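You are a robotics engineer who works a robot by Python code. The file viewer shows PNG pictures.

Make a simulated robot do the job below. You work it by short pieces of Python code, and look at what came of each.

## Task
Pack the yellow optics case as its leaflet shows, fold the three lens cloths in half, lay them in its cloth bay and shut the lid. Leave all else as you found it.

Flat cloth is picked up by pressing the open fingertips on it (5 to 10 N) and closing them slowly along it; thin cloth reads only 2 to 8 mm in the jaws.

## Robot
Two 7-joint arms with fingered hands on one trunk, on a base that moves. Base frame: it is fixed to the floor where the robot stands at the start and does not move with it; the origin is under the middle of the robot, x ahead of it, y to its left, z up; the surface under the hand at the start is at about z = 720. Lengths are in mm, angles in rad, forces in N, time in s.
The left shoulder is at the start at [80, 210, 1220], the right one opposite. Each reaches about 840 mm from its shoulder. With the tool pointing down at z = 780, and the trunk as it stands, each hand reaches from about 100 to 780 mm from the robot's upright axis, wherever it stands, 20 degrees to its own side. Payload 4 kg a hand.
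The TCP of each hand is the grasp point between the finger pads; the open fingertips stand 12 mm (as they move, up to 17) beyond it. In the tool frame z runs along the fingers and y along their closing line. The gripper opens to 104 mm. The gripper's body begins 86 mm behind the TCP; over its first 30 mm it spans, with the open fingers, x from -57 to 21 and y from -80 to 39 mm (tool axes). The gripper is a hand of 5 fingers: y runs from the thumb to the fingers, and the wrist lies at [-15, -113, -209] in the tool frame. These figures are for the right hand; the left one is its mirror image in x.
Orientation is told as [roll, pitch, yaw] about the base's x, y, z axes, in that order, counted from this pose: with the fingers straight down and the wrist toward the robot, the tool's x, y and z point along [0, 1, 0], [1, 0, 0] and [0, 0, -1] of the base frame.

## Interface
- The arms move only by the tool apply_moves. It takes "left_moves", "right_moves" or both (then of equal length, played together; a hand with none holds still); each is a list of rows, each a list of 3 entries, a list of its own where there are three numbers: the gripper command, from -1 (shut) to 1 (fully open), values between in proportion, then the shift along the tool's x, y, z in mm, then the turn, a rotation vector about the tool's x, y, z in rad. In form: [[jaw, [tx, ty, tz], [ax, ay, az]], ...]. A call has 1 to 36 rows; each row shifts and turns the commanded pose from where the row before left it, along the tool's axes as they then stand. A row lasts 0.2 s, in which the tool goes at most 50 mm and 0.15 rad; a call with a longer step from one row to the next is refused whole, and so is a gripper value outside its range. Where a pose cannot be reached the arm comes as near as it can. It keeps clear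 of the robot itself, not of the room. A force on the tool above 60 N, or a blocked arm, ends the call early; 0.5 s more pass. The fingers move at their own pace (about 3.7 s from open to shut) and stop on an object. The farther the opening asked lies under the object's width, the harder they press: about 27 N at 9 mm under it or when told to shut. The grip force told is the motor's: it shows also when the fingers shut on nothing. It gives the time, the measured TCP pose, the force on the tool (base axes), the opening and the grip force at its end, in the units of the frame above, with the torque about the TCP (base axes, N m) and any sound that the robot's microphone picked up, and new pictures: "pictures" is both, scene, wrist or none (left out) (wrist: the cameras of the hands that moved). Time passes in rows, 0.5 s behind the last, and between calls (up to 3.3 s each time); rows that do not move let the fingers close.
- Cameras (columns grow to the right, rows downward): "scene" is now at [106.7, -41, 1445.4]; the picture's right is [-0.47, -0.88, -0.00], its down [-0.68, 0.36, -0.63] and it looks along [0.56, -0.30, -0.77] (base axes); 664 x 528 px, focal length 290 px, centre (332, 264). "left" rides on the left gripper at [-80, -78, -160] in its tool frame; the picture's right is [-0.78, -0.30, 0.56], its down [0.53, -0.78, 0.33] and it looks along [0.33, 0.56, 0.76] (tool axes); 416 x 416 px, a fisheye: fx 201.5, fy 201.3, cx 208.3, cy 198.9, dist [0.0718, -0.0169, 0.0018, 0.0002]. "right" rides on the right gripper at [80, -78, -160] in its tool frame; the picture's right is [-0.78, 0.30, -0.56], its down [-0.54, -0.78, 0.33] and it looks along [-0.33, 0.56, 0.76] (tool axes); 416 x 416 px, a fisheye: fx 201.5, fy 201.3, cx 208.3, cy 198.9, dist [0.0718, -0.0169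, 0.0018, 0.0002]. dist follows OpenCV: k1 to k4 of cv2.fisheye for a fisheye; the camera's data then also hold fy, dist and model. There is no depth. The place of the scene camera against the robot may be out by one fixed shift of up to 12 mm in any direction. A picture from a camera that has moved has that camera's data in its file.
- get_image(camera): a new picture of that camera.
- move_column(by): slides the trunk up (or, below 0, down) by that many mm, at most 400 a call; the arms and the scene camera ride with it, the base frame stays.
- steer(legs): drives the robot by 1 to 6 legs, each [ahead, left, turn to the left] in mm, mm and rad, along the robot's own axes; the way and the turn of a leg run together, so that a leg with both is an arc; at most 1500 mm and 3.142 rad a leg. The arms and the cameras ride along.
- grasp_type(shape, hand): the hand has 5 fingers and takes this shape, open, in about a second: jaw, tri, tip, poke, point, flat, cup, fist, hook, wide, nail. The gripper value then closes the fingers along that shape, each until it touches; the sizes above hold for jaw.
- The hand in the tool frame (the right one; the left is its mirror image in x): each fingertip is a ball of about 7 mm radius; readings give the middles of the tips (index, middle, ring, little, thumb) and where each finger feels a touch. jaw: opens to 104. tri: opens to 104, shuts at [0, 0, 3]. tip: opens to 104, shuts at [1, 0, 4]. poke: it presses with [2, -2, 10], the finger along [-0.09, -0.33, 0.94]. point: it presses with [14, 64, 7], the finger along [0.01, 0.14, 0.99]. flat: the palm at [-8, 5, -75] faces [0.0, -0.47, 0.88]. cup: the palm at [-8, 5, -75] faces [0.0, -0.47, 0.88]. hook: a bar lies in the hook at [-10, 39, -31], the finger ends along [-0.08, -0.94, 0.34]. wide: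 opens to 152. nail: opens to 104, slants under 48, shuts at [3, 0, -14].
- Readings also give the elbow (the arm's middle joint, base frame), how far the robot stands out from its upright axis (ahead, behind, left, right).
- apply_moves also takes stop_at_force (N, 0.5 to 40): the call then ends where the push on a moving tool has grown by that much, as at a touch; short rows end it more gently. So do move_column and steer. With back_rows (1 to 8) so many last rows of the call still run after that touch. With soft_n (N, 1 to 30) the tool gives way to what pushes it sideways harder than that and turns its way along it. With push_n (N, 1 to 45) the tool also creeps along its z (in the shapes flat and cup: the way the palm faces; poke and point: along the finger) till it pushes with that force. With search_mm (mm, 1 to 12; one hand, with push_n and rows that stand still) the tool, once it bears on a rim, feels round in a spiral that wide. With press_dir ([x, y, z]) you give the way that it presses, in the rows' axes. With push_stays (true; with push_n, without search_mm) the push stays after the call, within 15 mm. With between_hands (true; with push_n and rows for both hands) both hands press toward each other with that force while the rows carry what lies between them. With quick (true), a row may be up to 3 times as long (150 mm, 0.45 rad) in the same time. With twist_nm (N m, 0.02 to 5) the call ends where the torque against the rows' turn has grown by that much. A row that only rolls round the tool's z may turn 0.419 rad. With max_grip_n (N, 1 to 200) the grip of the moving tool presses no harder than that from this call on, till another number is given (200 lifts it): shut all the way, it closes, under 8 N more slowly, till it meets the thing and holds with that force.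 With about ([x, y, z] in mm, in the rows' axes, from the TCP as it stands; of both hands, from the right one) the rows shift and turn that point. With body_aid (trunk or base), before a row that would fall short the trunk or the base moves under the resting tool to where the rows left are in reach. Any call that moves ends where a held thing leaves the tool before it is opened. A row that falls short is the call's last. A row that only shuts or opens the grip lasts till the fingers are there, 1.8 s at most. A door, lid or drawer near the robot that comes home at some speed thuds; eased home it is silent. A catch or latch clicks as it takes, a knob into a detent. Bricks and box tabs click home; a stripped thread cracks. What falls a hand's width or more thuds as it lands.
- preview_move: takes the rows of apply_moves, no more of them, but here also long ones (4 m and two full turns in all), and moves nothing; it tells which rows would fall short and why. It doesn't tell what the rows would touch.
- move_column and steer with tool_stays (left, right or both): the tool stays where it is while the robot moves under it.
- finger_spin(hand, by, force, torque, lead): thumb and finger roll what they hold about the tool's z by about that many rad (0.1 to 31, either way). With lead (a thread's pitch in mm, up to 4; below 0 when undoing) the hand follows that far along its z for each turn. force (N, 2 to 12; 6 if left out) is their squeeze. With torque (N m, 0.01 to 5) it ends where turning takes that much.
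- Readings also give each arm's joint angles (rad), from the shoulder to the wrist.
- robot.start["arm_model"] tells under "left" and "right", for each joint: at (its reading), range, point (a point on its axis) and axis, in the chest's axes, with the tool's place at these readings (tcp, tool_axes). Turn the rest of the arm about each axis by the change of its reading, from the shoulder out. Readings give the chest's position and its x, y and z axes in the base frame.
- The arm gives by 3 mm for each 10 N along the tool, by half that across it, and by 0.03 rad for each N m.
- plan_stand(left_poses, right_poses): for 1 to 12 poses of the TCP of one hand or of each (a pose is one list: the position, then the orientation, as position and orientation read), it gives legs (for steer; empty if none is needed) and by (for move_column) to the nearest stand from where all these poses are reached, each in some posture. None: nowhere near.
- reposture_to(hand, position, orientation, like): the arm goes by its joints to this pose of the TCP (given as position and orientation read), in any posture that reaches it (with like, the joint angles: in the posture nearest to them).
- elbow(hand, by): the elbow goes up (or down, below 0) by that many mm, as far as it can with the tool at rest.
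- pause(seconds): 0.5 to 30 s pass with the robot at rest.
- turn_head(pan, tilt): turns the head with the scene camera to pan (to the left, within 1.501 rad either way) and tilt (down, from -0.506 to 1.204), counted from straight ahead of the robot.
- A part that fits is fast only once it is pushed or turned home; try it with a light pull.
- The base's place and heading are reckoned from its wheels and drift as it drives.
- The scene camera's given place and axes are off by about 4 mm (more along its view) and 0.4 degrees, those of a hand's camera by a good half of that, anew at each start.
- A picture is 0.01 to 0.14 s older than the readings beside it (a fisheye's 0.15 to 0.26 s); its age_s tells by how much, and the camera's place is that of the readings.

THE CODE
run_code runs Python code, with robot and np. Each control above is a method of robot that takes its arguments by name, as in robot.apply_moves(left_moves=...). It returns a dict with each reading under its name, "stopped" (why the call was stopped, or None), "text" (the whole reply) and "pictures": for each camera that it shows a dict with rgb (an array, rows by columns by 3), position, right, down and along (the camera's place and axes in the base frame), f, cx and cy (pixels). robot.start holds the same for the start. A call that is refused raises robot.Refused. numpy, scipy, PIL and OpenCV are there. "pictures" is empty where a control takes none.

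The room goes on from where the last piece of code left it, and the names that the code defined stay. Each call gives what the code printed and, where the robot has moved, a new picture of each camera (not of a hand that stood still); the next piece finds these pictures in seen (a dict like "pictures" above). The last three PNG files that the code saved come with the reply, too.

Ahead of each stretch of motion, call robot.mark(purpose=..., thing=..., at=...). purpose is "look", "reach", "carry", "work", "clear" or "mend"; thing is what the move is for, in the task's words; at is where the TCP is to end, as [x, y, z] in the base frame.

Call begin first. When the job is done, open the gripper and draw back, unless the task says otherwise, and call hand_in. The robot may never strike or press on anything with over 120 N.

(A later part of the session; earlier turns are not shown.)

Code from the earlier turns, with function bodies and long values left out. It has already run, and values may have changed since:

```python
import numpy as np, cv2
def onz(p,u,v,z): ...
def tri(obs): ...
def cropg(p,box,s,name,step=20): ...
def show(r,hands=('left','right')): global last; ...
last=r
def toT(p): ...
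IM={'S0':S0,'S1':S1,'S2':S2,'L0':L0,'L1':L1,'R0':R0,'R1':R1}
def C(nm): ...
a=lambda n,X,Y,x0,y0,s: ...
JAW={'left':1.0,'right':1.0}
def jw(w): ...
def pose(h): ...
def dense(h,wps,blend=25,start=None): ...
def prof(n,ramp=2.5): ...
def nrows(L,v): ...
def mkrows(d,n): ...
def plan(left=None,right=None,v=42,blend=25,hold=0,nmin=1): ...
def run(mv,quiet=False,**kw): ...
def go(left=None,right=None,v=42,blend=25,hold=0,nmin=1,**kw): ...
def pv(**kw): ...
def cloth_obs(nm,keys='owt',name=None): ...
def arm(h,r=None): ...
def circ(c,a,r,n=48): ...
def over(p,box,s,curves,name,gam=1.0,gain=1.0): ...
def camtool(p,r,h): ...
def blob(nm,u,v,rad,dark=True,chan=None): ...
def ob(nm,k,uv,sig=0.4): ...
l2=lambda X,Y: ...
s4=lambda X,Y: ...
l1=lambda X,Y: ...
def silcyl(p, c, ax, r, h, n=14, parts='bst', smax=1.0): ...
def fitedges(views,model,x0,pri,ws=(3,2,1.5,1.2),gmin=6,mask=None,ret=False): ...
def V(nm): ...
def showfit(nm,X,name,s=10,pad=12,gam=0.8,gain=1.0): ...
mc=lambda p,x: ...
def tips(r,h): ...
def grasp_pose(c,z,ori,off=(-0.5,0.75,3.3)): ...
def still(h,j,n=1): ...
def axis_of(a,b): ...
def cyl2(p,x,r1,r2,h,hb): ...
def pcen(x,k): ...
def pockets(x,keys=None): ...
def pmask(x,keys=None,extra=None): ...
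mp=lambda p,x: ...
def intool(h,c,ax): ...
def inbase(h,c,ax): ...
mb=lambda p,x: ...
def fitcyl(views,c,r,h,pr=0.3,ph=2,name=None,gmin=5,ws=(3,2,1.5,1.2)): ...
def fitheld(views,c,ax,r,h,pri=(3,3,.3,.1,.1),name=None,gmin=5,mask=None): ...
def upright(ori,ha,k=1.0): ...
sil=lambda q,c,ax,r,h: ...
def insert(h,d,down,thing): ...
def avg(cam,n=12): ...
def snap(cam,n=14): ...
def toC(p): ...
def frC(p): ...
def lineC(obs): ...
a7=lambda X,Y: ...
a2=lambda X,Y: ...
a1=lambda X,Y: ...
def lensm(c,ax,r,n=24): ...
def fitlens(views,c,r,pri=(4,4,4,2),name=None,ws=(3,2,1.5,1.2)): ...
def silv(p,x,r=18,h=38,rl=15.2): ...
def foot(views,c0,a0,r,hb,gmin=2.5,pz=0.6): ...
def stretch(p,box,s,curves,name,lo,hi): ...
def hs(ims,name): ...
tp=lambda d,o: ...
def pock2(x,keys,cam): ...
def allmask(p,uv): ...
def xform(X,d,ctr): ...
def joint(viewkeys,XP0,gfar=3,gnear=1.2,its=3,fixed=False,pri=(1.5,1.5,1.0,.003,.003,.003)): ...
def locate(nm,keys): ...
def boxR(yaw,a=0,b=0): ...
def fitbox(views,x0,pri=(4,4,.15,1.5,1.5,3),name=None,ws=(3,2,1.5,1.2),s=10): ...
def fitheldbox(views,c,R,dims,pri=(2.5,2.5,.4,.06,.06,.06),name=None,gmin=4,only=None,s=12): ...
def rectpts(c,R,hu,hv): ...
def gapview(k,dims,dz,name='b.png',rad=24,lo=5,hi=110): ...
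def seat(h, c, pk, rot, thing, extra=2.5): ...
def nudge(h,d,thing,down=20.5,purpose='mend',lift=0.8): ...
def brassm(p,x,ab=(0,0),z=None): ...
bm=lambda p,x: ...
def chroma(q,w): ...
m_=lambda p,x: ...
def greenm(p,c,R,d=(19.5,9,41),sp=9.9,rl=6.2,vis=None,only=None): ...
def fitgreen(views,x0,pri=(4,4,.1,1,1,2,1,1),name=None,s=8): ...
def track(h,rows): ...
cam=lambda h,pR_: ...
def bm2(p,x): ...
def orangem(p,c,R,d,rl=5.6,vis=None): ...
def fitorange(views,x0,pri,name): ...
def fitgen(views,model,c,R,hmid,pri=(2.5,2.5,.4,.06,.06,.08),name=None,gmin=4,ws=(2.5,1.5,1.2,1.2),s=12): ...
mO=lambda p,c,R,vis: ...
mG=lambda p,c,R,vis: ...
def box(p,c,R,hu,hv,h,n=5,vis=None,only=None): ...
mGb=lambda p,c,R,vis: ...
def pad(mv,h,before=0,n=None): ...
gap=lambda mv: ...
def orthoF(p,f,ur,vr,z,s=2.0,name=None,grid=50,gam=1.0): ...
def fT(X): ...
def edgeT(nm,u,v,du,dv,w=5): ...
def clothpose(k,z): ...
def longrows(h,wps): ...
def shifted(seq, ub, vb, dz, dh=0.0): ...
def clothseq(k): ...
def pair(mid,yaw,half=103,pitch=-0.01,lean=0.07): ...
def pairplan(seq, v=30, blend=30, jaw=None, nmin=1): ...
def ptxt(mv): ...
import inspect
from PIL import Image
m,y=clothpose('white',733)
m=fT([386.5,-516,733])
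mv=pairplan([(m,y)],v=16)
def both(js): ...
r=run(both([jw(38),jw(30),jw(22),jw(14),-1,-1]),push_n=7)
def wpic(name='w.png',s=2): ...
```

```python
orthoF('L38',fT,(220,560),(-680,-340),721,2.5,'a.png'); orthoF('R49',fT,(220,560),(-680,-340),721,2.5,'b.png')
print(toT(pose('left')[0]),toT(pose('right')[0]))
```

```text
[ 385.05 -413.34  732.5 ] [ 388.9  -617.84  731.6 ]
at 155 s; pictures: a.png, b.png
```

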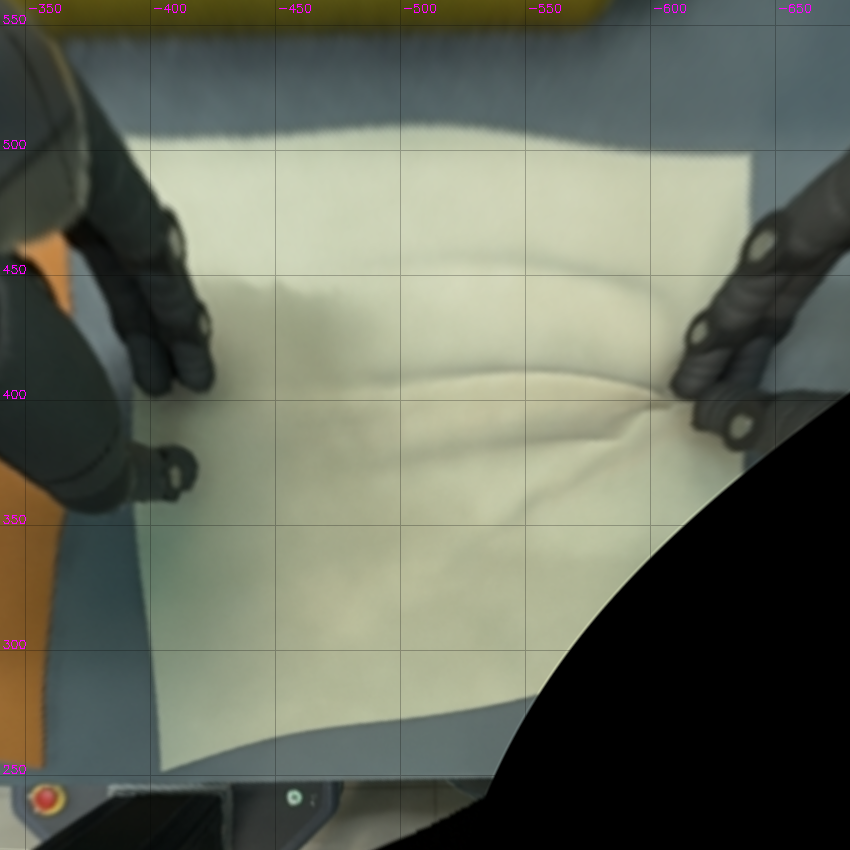

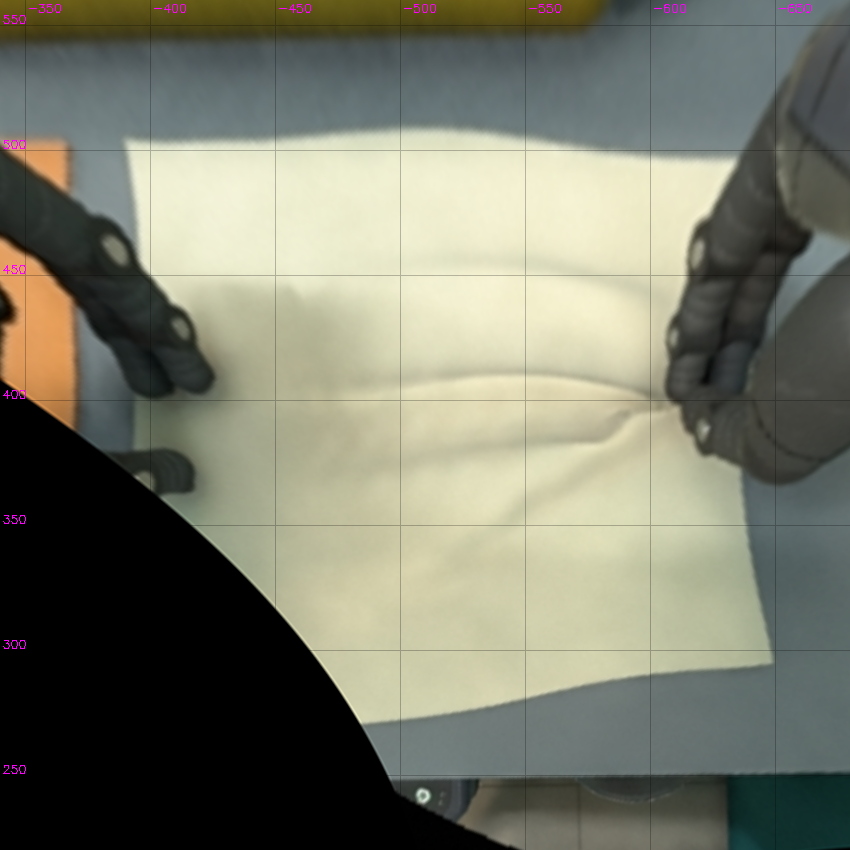

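```python
p0,o0=pose('left')
tgt=fT([378,-416,735.5]); ori=(-0.07,-0.022,0.129)
robot.mark(purpose='mend',thing='white lens cloth',at=[float(x) for x in fT([378,-416,732])])
JAW['left']=jw(24.6)
mv=plan(left=[(p0+[0,0,3.5],o0,jw(30)),(tgt,ori,jw(46))],v=4,blend=2)
for row in mv['left_moves']: row[0]=jw(46)
mv['left_moves'][0][0]=jw(24.6)
print(mv)
r=run(mv)
r=run(still('left',jw(46),4),push_n=10)
print(r['left_fingertips'],r['left_mean force'])
```

```text
{'left_moves': [[-0.5269230769230768, [-0.12401318941891448, 0.014108485178759813, -1.5942925609490803], [-9.703642552628542e-06, 8.10763465714614e-06, 7.047492974790496e-07]], [-0.11538461538461542, [-0.8265731447178195, -1.8676703557346568, -1.7307327284003244], [-0.0016029628364507282, 0.0013393153113817856, 0.00011641885268640995]], [-0.11538461538461542, [-1.3236117468677993, -3.6642394636987046, 0.28374327441269576], [-0.0030945786130784276, 0.002585597385368939, 0.00022475086975828163]], [-0.11538461538461542, [-0.5465842912197395, -1.5123762512433552, 0.11447971415030742], [-0.0012769992973201676, 0.0010669646685706276, 9.274500299990682e-05]]]}
t 156.7 stopped: None
  left [ 424.1 -367.5  733.5] [-0.065, -0.016, 0.129] F [0.5, 1.4, 1.2] w 44.9 gf 0.0 elb [311.0, -60.0, 1006.0]
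  >> ["left joints allow a turn about the tool's z of: [3.142, -1.047]"]
t 157.8 stopped: None
  left [ 424.7 -368.8  733.1] [-0.072, -0.017, 0.127] F [-1.0, 3.2, 12.4] w 45.6 gf 0.1 elb [311.0, -61.0, 1006.0]
  >> ["left joints allow a turn about the tool's z of: [3.142, -1.047]"]
[[-8.7, 30.2, 3.6], [9.2, 30.6, 3.4], [25.2, -6.1, -56.6], [37.3, -7.4, -62.5], [1.0, -31.4, 2.8]] [-0.21, 3.13, 8.21]
at 158 s; pictures: scene, right, left
```

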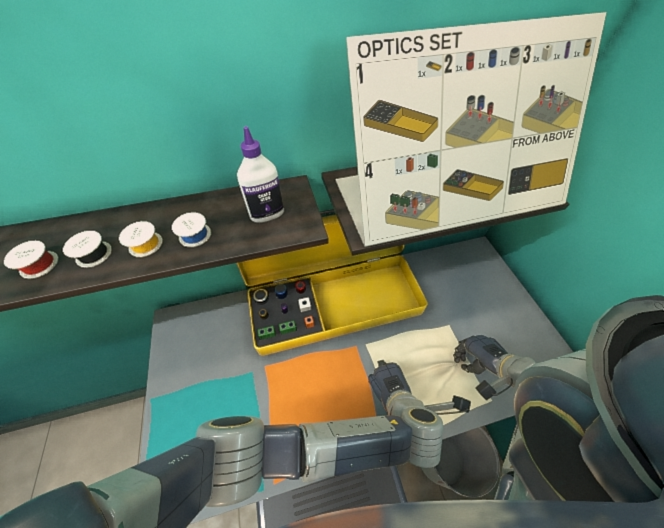

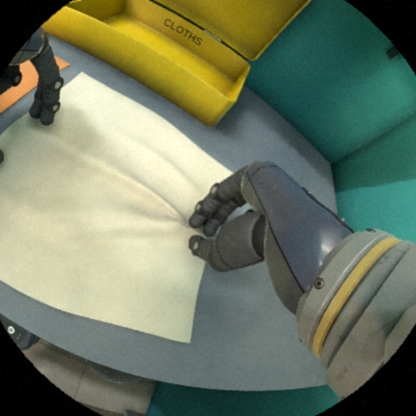

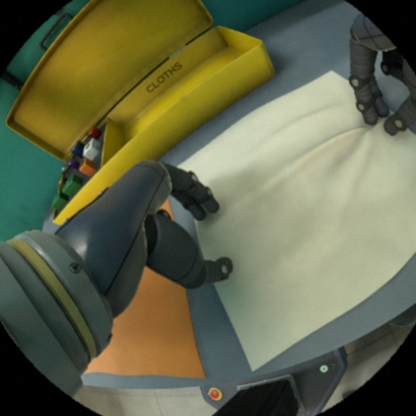

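```python
show(last); print(last['right_fingertips'])
a,b=wpic()
orthoF(a,fT,(220,560),(-680,-340),721,2.5,'a.png'); orthoF(b,fT,(220,560),(-680,-340),721,2.5,'b.png')
```

```text
t 157.8 stopped: None
  left [ 424.7 -368.8  733.1] [-0.072, -0.017, 0.127] F [-1.0, 3.2, 12.4] w 45.6 gf 0.1 elb [311.0, -61.0, 1006.0]
  right [ 458.7 -567.5  731.9] [0.07, -0.014, 0.129] F [1.9, -0.5, 3.2] w 8.3 gf 0.5 elb [151.0, -394.0, 1005.0]
[[8.9, 11.3, 3.8], [-9.4, 9.9, 2.3], [-24.9, -7.4, -56.5], [-36.5, -8.0, -62.5], [-0.1, -9.7, 2.5]]
at 158 s; pictures: w.png, a.png, b.png
```

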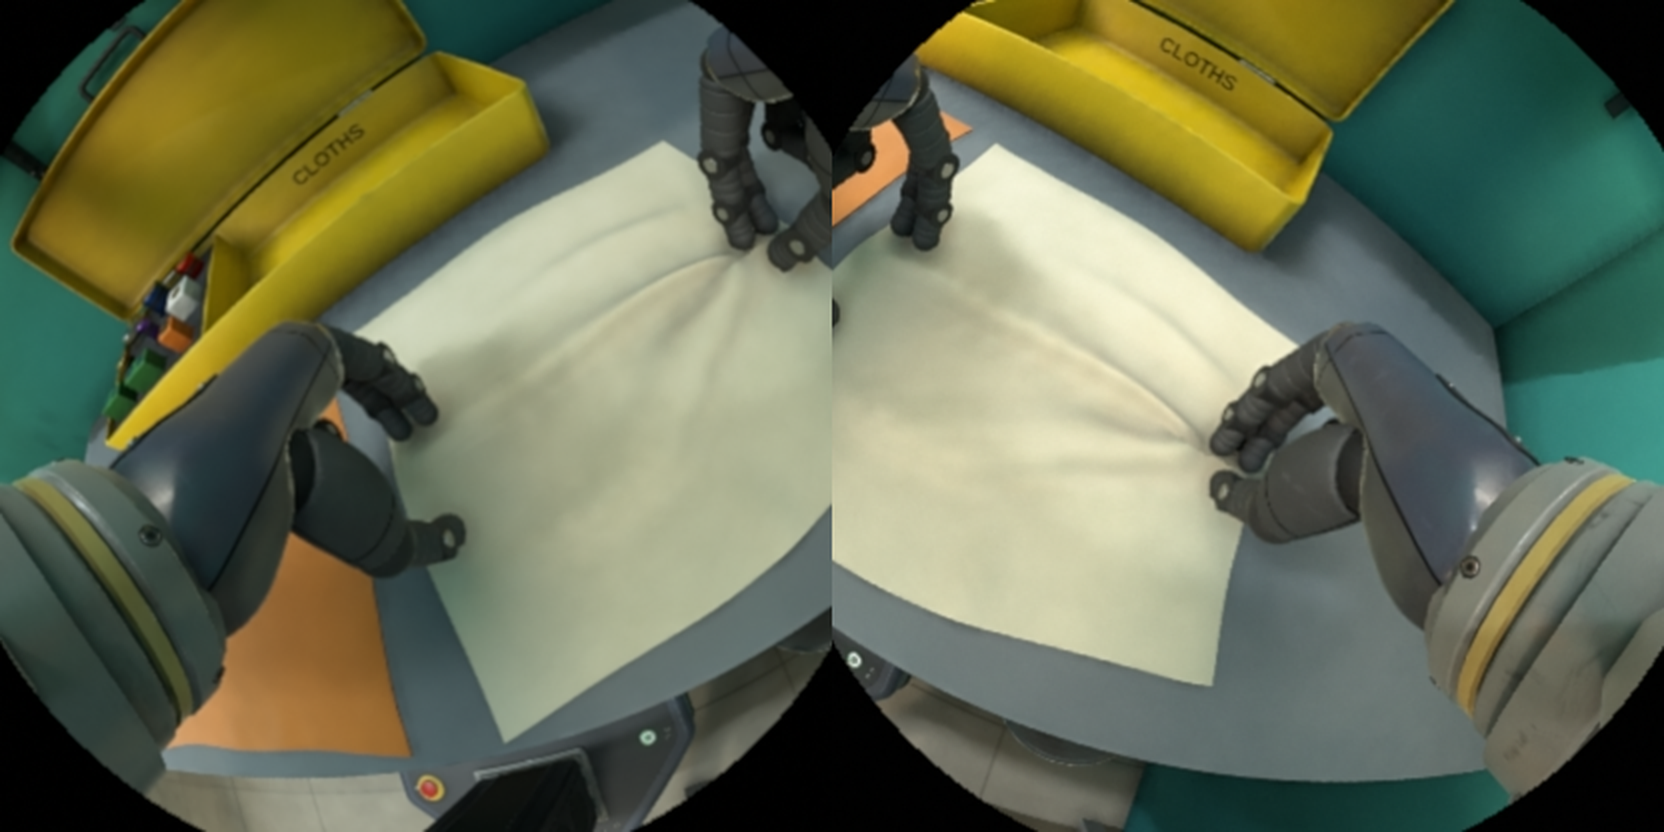

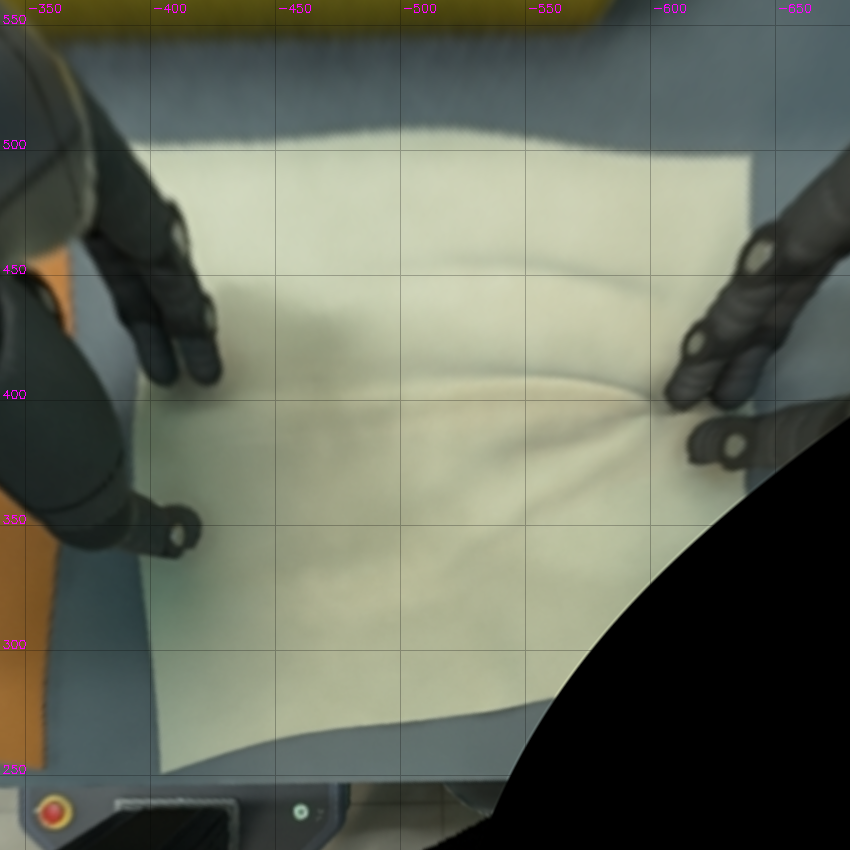

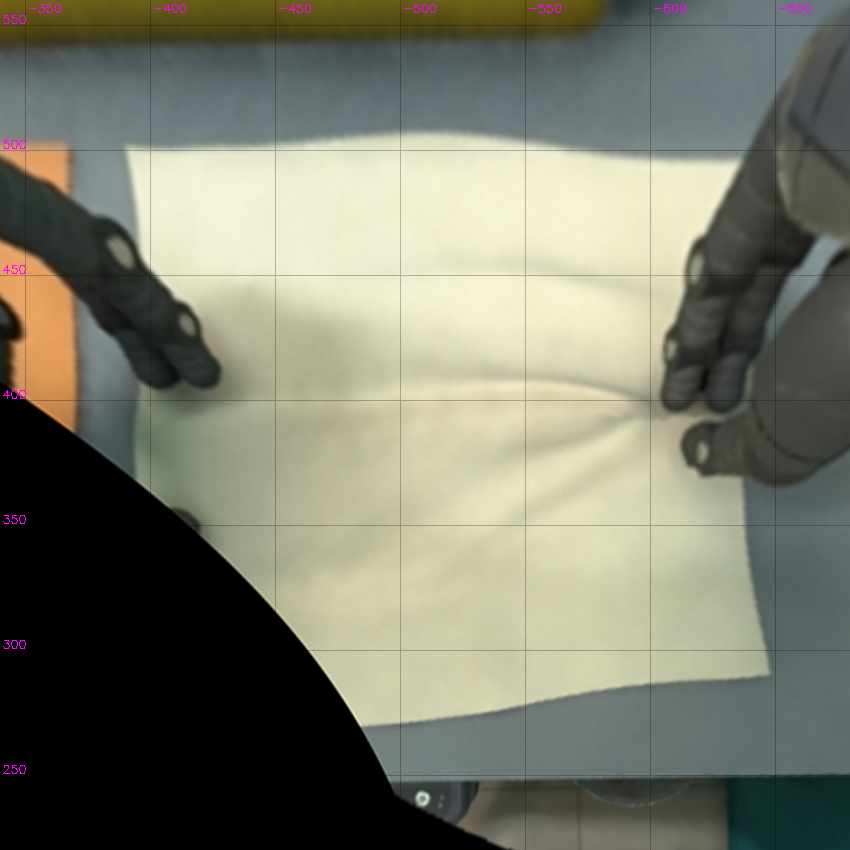

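```python
robot.mark(purpose='work',thing='white lens cloth',at=[float(x) for x in pose('left')[0]])
r=run(both([-1,-1]),push_n=8)
print(r['left_fingertips'],r['right_fingertips'])
print([l for l in r['text'].split('\n') if 'touch' in l or 'feel' in l])
print(wpic())
```

```text
t 160.7 stopped: None
  left [ 424.7 -369.4  732.4] [-0.073, -0.023, 0.127] F [-1.8, 0.5, 9.2] w 0.0 gf 27.2 elb [311.0, -61.0, 1006.0]
  right [ 458.3 -567.8  730.8] [0.068, -0.014, 0.129] F [-0.6, -1.5, 7.0] w 4.3 gf 27.1 elb [151.0, -394.0, 1005.0]
  >> ["left joints allow a turn about the tool's z of: [3.142, -1.047]", "right joints allow a turn about the tool's z of: [1.047, -2.967]"]
[[-8.7, -0.6, 3.0], [10.1, -5.2, -0.5], [24.5, -6.1, -64.5], [37.1, -6.5, -69.7], [-0.5, -11.0, 0.8]] [[9.2, 2.4, 1.5], [-14.7, 5.5, 1.6], [-25.2, -4.7, -66.3], [-37.2, -4.8, -70.4], [-1.2, 0.9, -1.6]]
[]
('L40', 'R51')
at 161 s; pictures: scene, right, left, w.png
```

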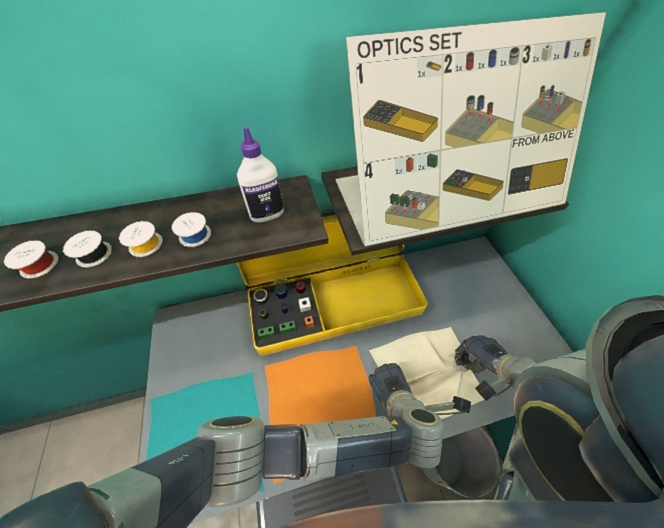

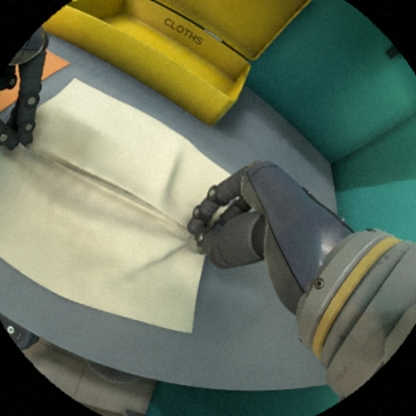

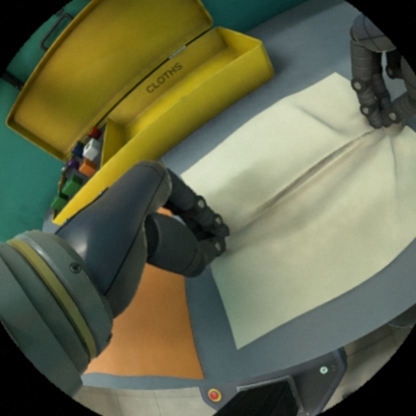

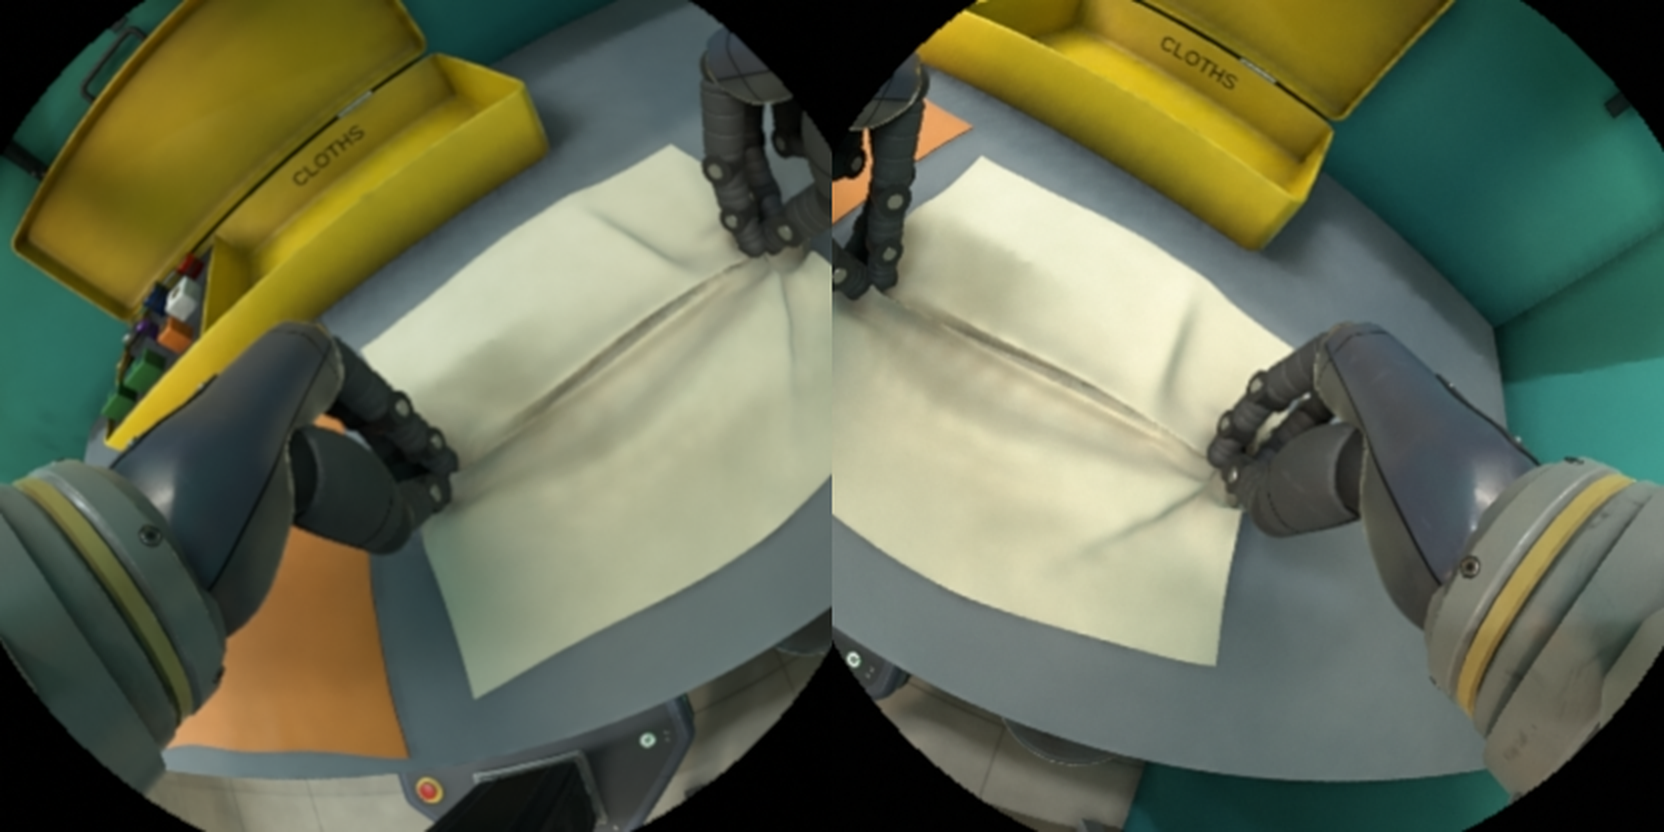

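```python
pl,ol=pose('left'); pr,orr=pose('right')
m=(pl+pr)/2; d=pl-pr; y=np.arctan2(d[1],d[0])-np.pi/2; H=np.linalg.norm(d[:2])/2; print(m,y,H)
robot.mark(purpose='work',thing='white lens cloth (fold in half)',at=[float(x) for x in pr+[0,0,120]])
mv=plan(left=[(pl+[0,0,120],(-0.07,-0.02,0.13),-1)],right=[(pr+[0,0,121],(0.07,-0.02,0.13),-1)],v=16)
print(len(mv['left_moves']))
r=run(mv)
print(r['left_fingertips'],r['right_fingertips'])
print(wpic())
```

```text
[ 441.5 -468.6  731.6] 0.16776305054321083 100.61252407131032
10
t 163.5 stopped: None
  left [ 424.7 -368.5  847.6] [-0.068, -0.012, 0.134] F [0.5, 0.6, -0.3] w 0.0 gf 27.6 elb [318.0, -57.0, 1008.0]
  right [ 458.2 -568.4  848. ] [0.07, -0.012, 0.129] F [-0.1, -0.5, -1.4] w 0.0 gf 27.3 elb [142.0, -396.0, 1009.0]
  >> ["left joints allow a turn about the tool's z of: [4.363, -1.745]", "right joints allow a turn about the tool's z of: [0.698, -3.142]"]
[[-8.7, -0.6, 3.0], [9.4, -4.7, 1.8], [24.9, -3.8, -65.9], [37.1, -6.5, -69.7], [0.1, -9.9, 2.1]] [[11.5, 2.7, 2.7], [-6.5, 4.2, 2.2], [-25.2, -4.7, -66.3], [-37.2, -4.8, -70.4], [2.8, 1.3, -1.6]]
('L41', 'R52')
at 166 s; pictures: scene, right, left, w.png
```

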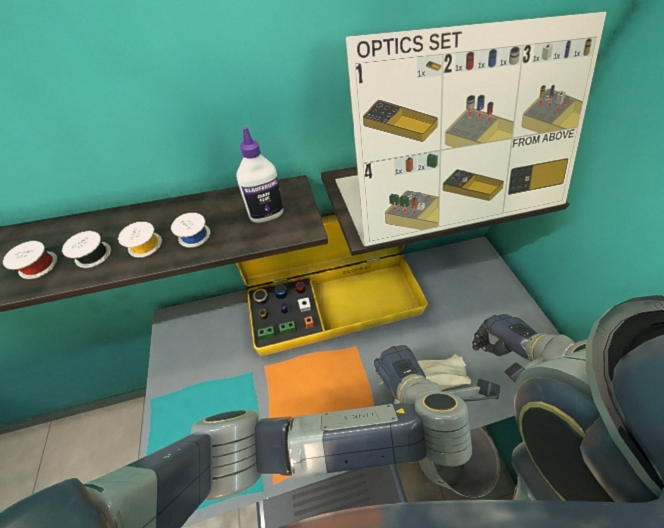

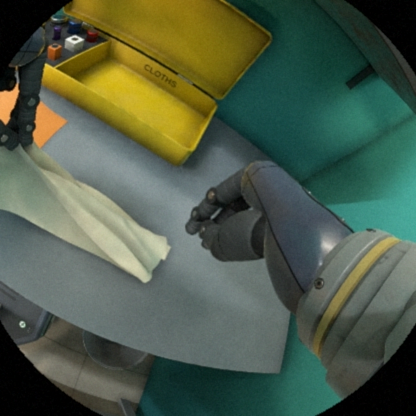

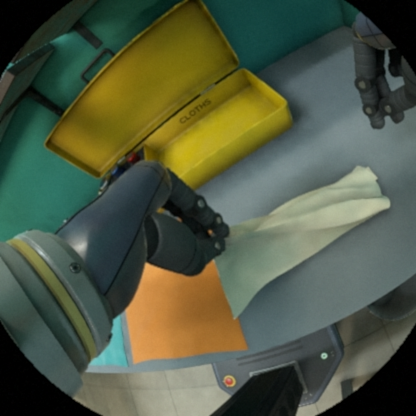

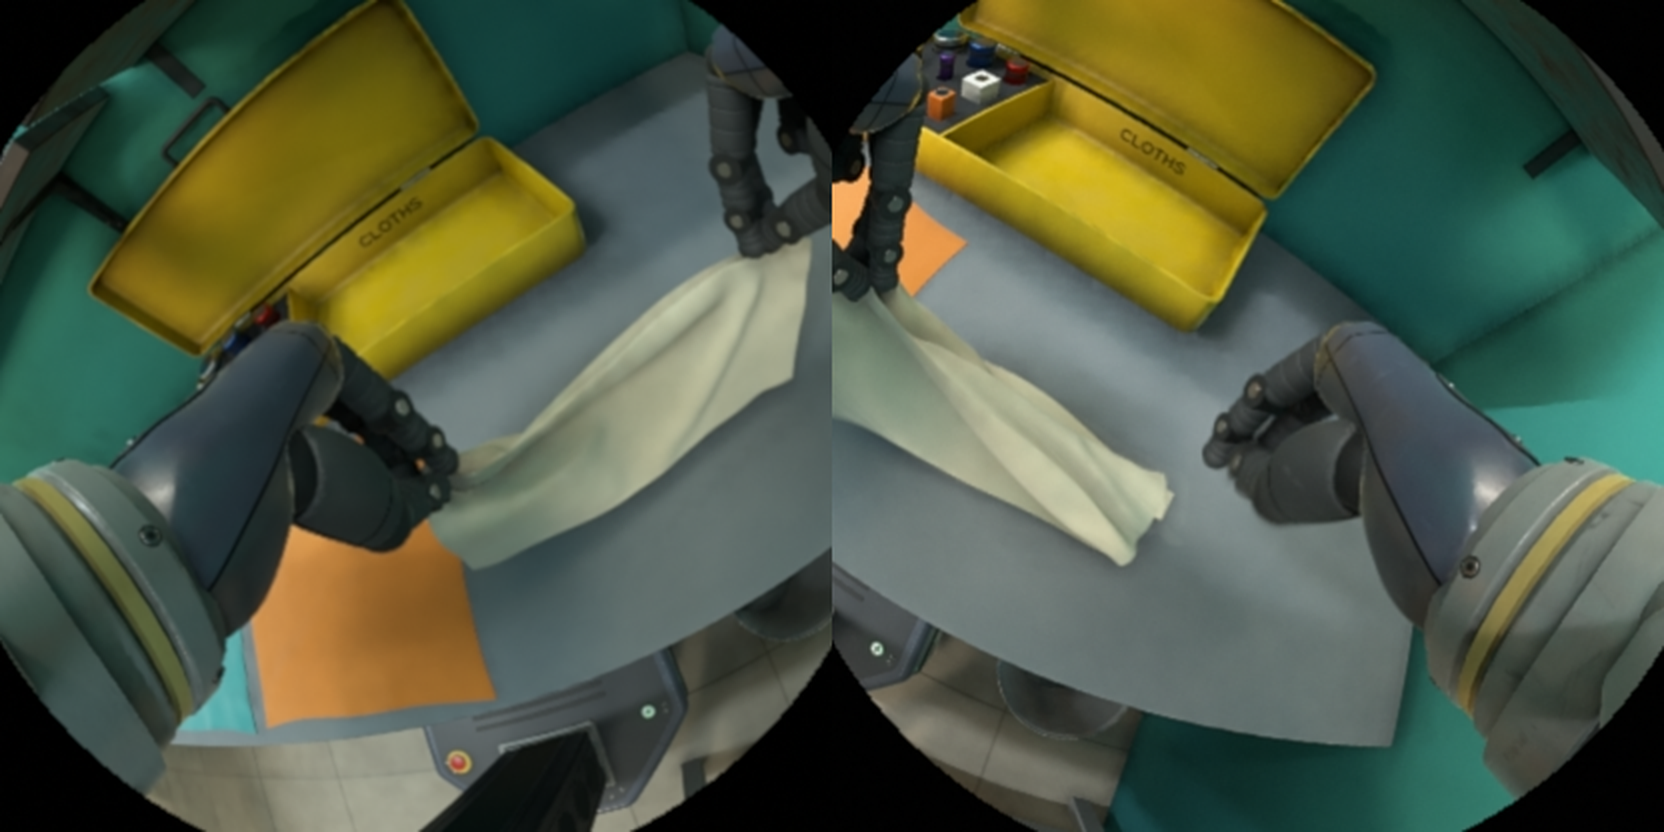

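```python
a,b=wpic(); c=snap('scene'); print(a,b,c)
cropg(IM[a],(200,140,410,330),5,'a.png');cropg(IM[b],(0,120,210,310),5,'b.png');cropg(IM[c],(370,320,510,420),7,'c.png')
```

```text
L42 R53 S9
at 166 s; pictures: a.png, b.png, c.png
```

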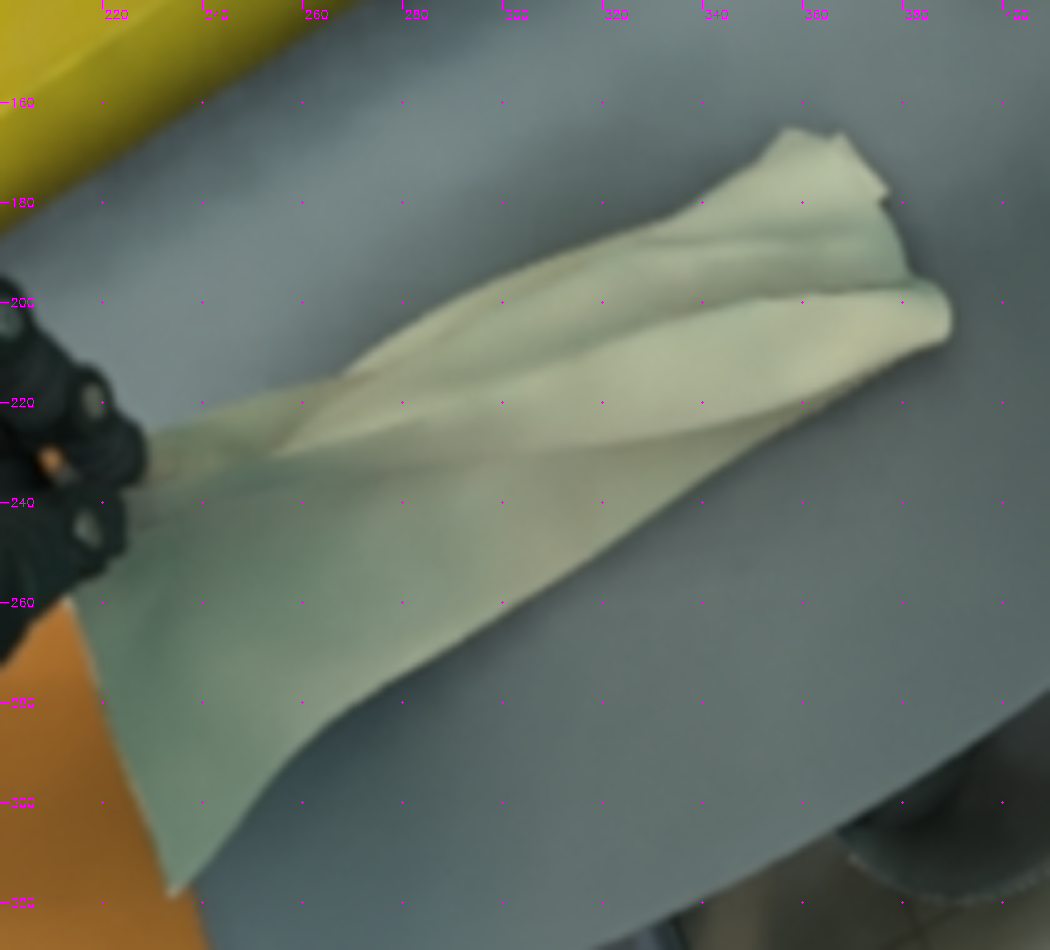

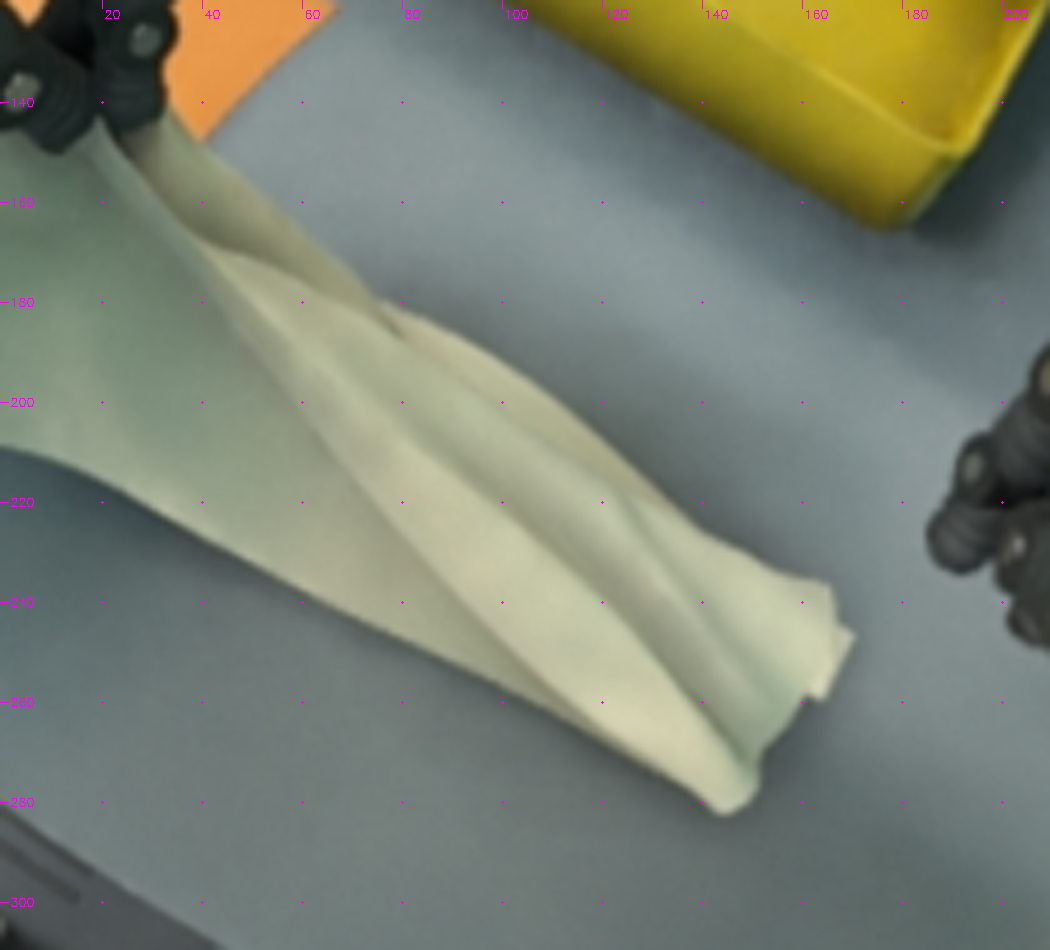

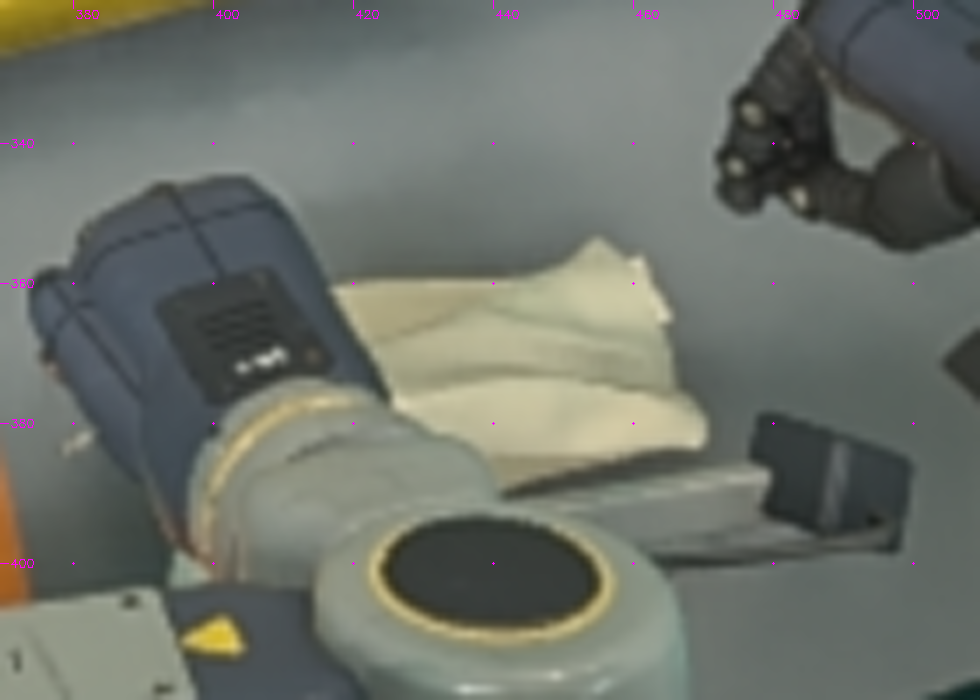

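```python
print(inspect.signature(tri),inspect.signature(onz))
def T3(l,r,s=None,ln='L42',rn='R53',sn='S9'):
    obs=[(V(ln),l),(V(rn),r)]+([(V(sn),s)] if s else [])
    return tri(obs)
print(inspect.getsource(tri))
orthoF('L42',fT,(280,480),(-680,-380),726,3.4,'a.png',grid=20); orthoF('R53',fT,(280,480),(-680,-380),726,3.4,'b.png',grid=20); orthoF('S9',fT,(280,480),(-680,-380),726,3.4,'c.png',grid=20)
```

```text
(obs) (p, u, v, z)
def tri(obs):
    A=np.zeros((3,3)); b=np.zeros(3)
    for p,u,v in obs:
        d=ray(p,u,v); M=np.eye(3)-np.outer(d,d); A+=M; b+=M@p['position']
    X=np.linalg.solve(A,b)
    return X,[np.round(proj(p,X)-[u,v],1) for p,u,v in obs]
at 166 s; pictures: a.png, b.png, c.png
```

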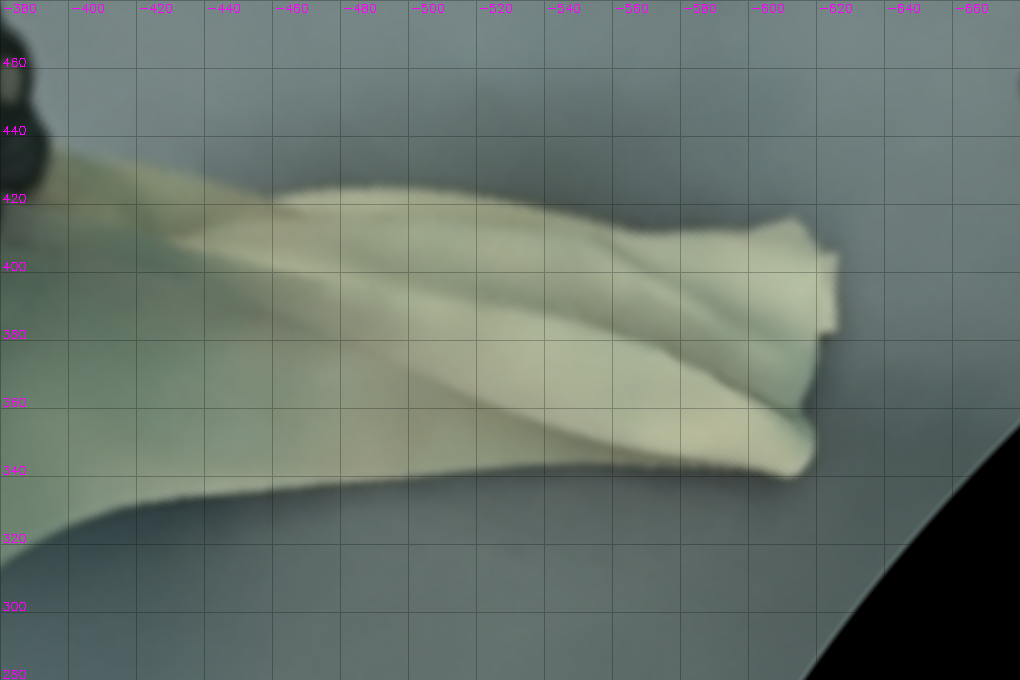

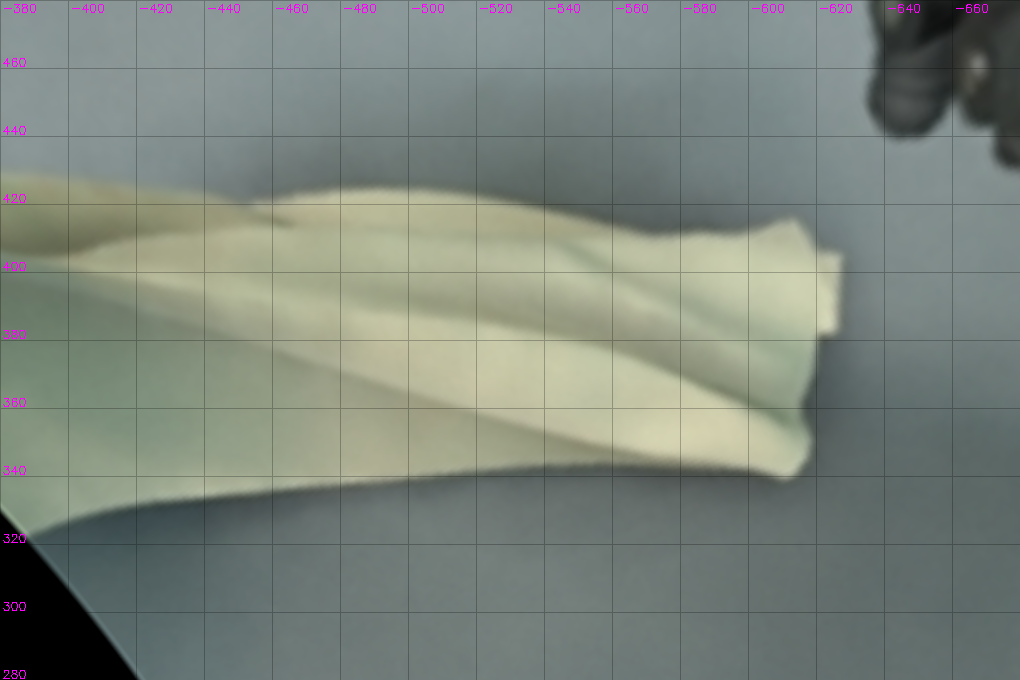

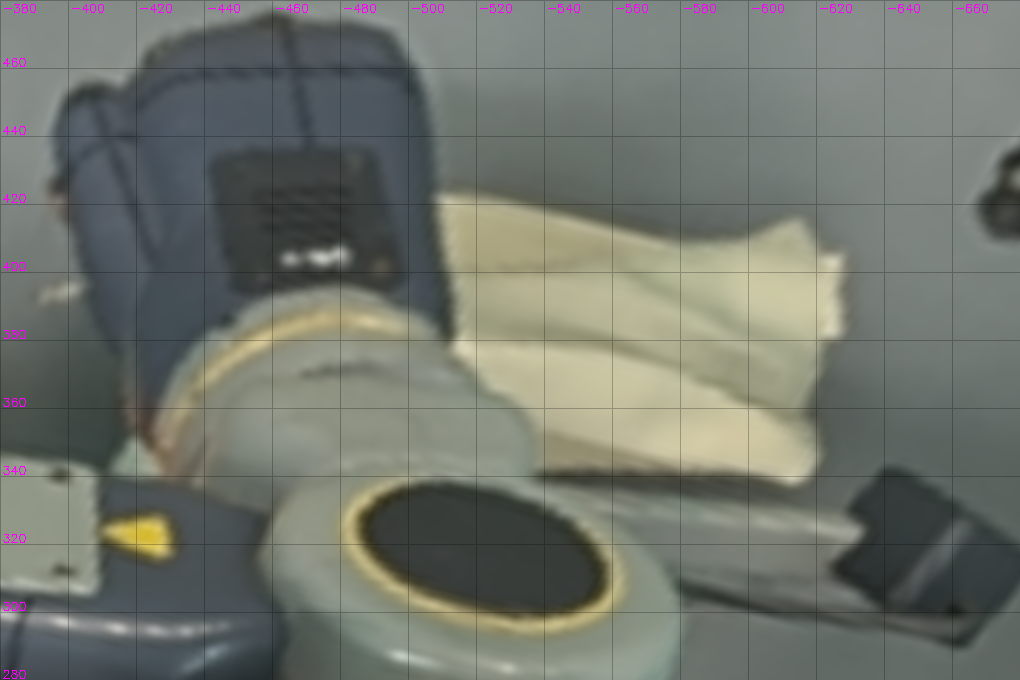

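```python
def cropc(nm,box,s,name,lo=40,hi=230):
    im=IM[nm]['rgb'][box[1]:box[3],box[0]:box[2]].astype(np.float32)
    im=cv2.resize(im,None,fx=s,fy=s,interpolation=cv2.INTER_CUBIC)
    bl=cv2.GaussianBlur(im,(0,0),4*s); im=im+1.2*(im-bl)
    Image.fromarray(np.clip((im-lo)/(hi-lo)*255,0,255).astype(np.uint8)).save(name)
cropc('L41',(200,100,416,300),5,'a.png'); 
def avg(cam,n=6):
    ims=[robot.get_image(camera=cam) for _ in range(n)]
    return ims
x=robot.get_image(camera='right'); print(x.keys(), x.get('time'))
cropc('R53',(70,170,190,300),8,'b.png',60,240); cropc('L42',(290,140,410,250),8,'c.png',60,220)
```

```text
dict_keys(['stopped', 'text', 'taken', 'pictures']) None
at 166 s; pictures: a.png, b.png, c.png
```

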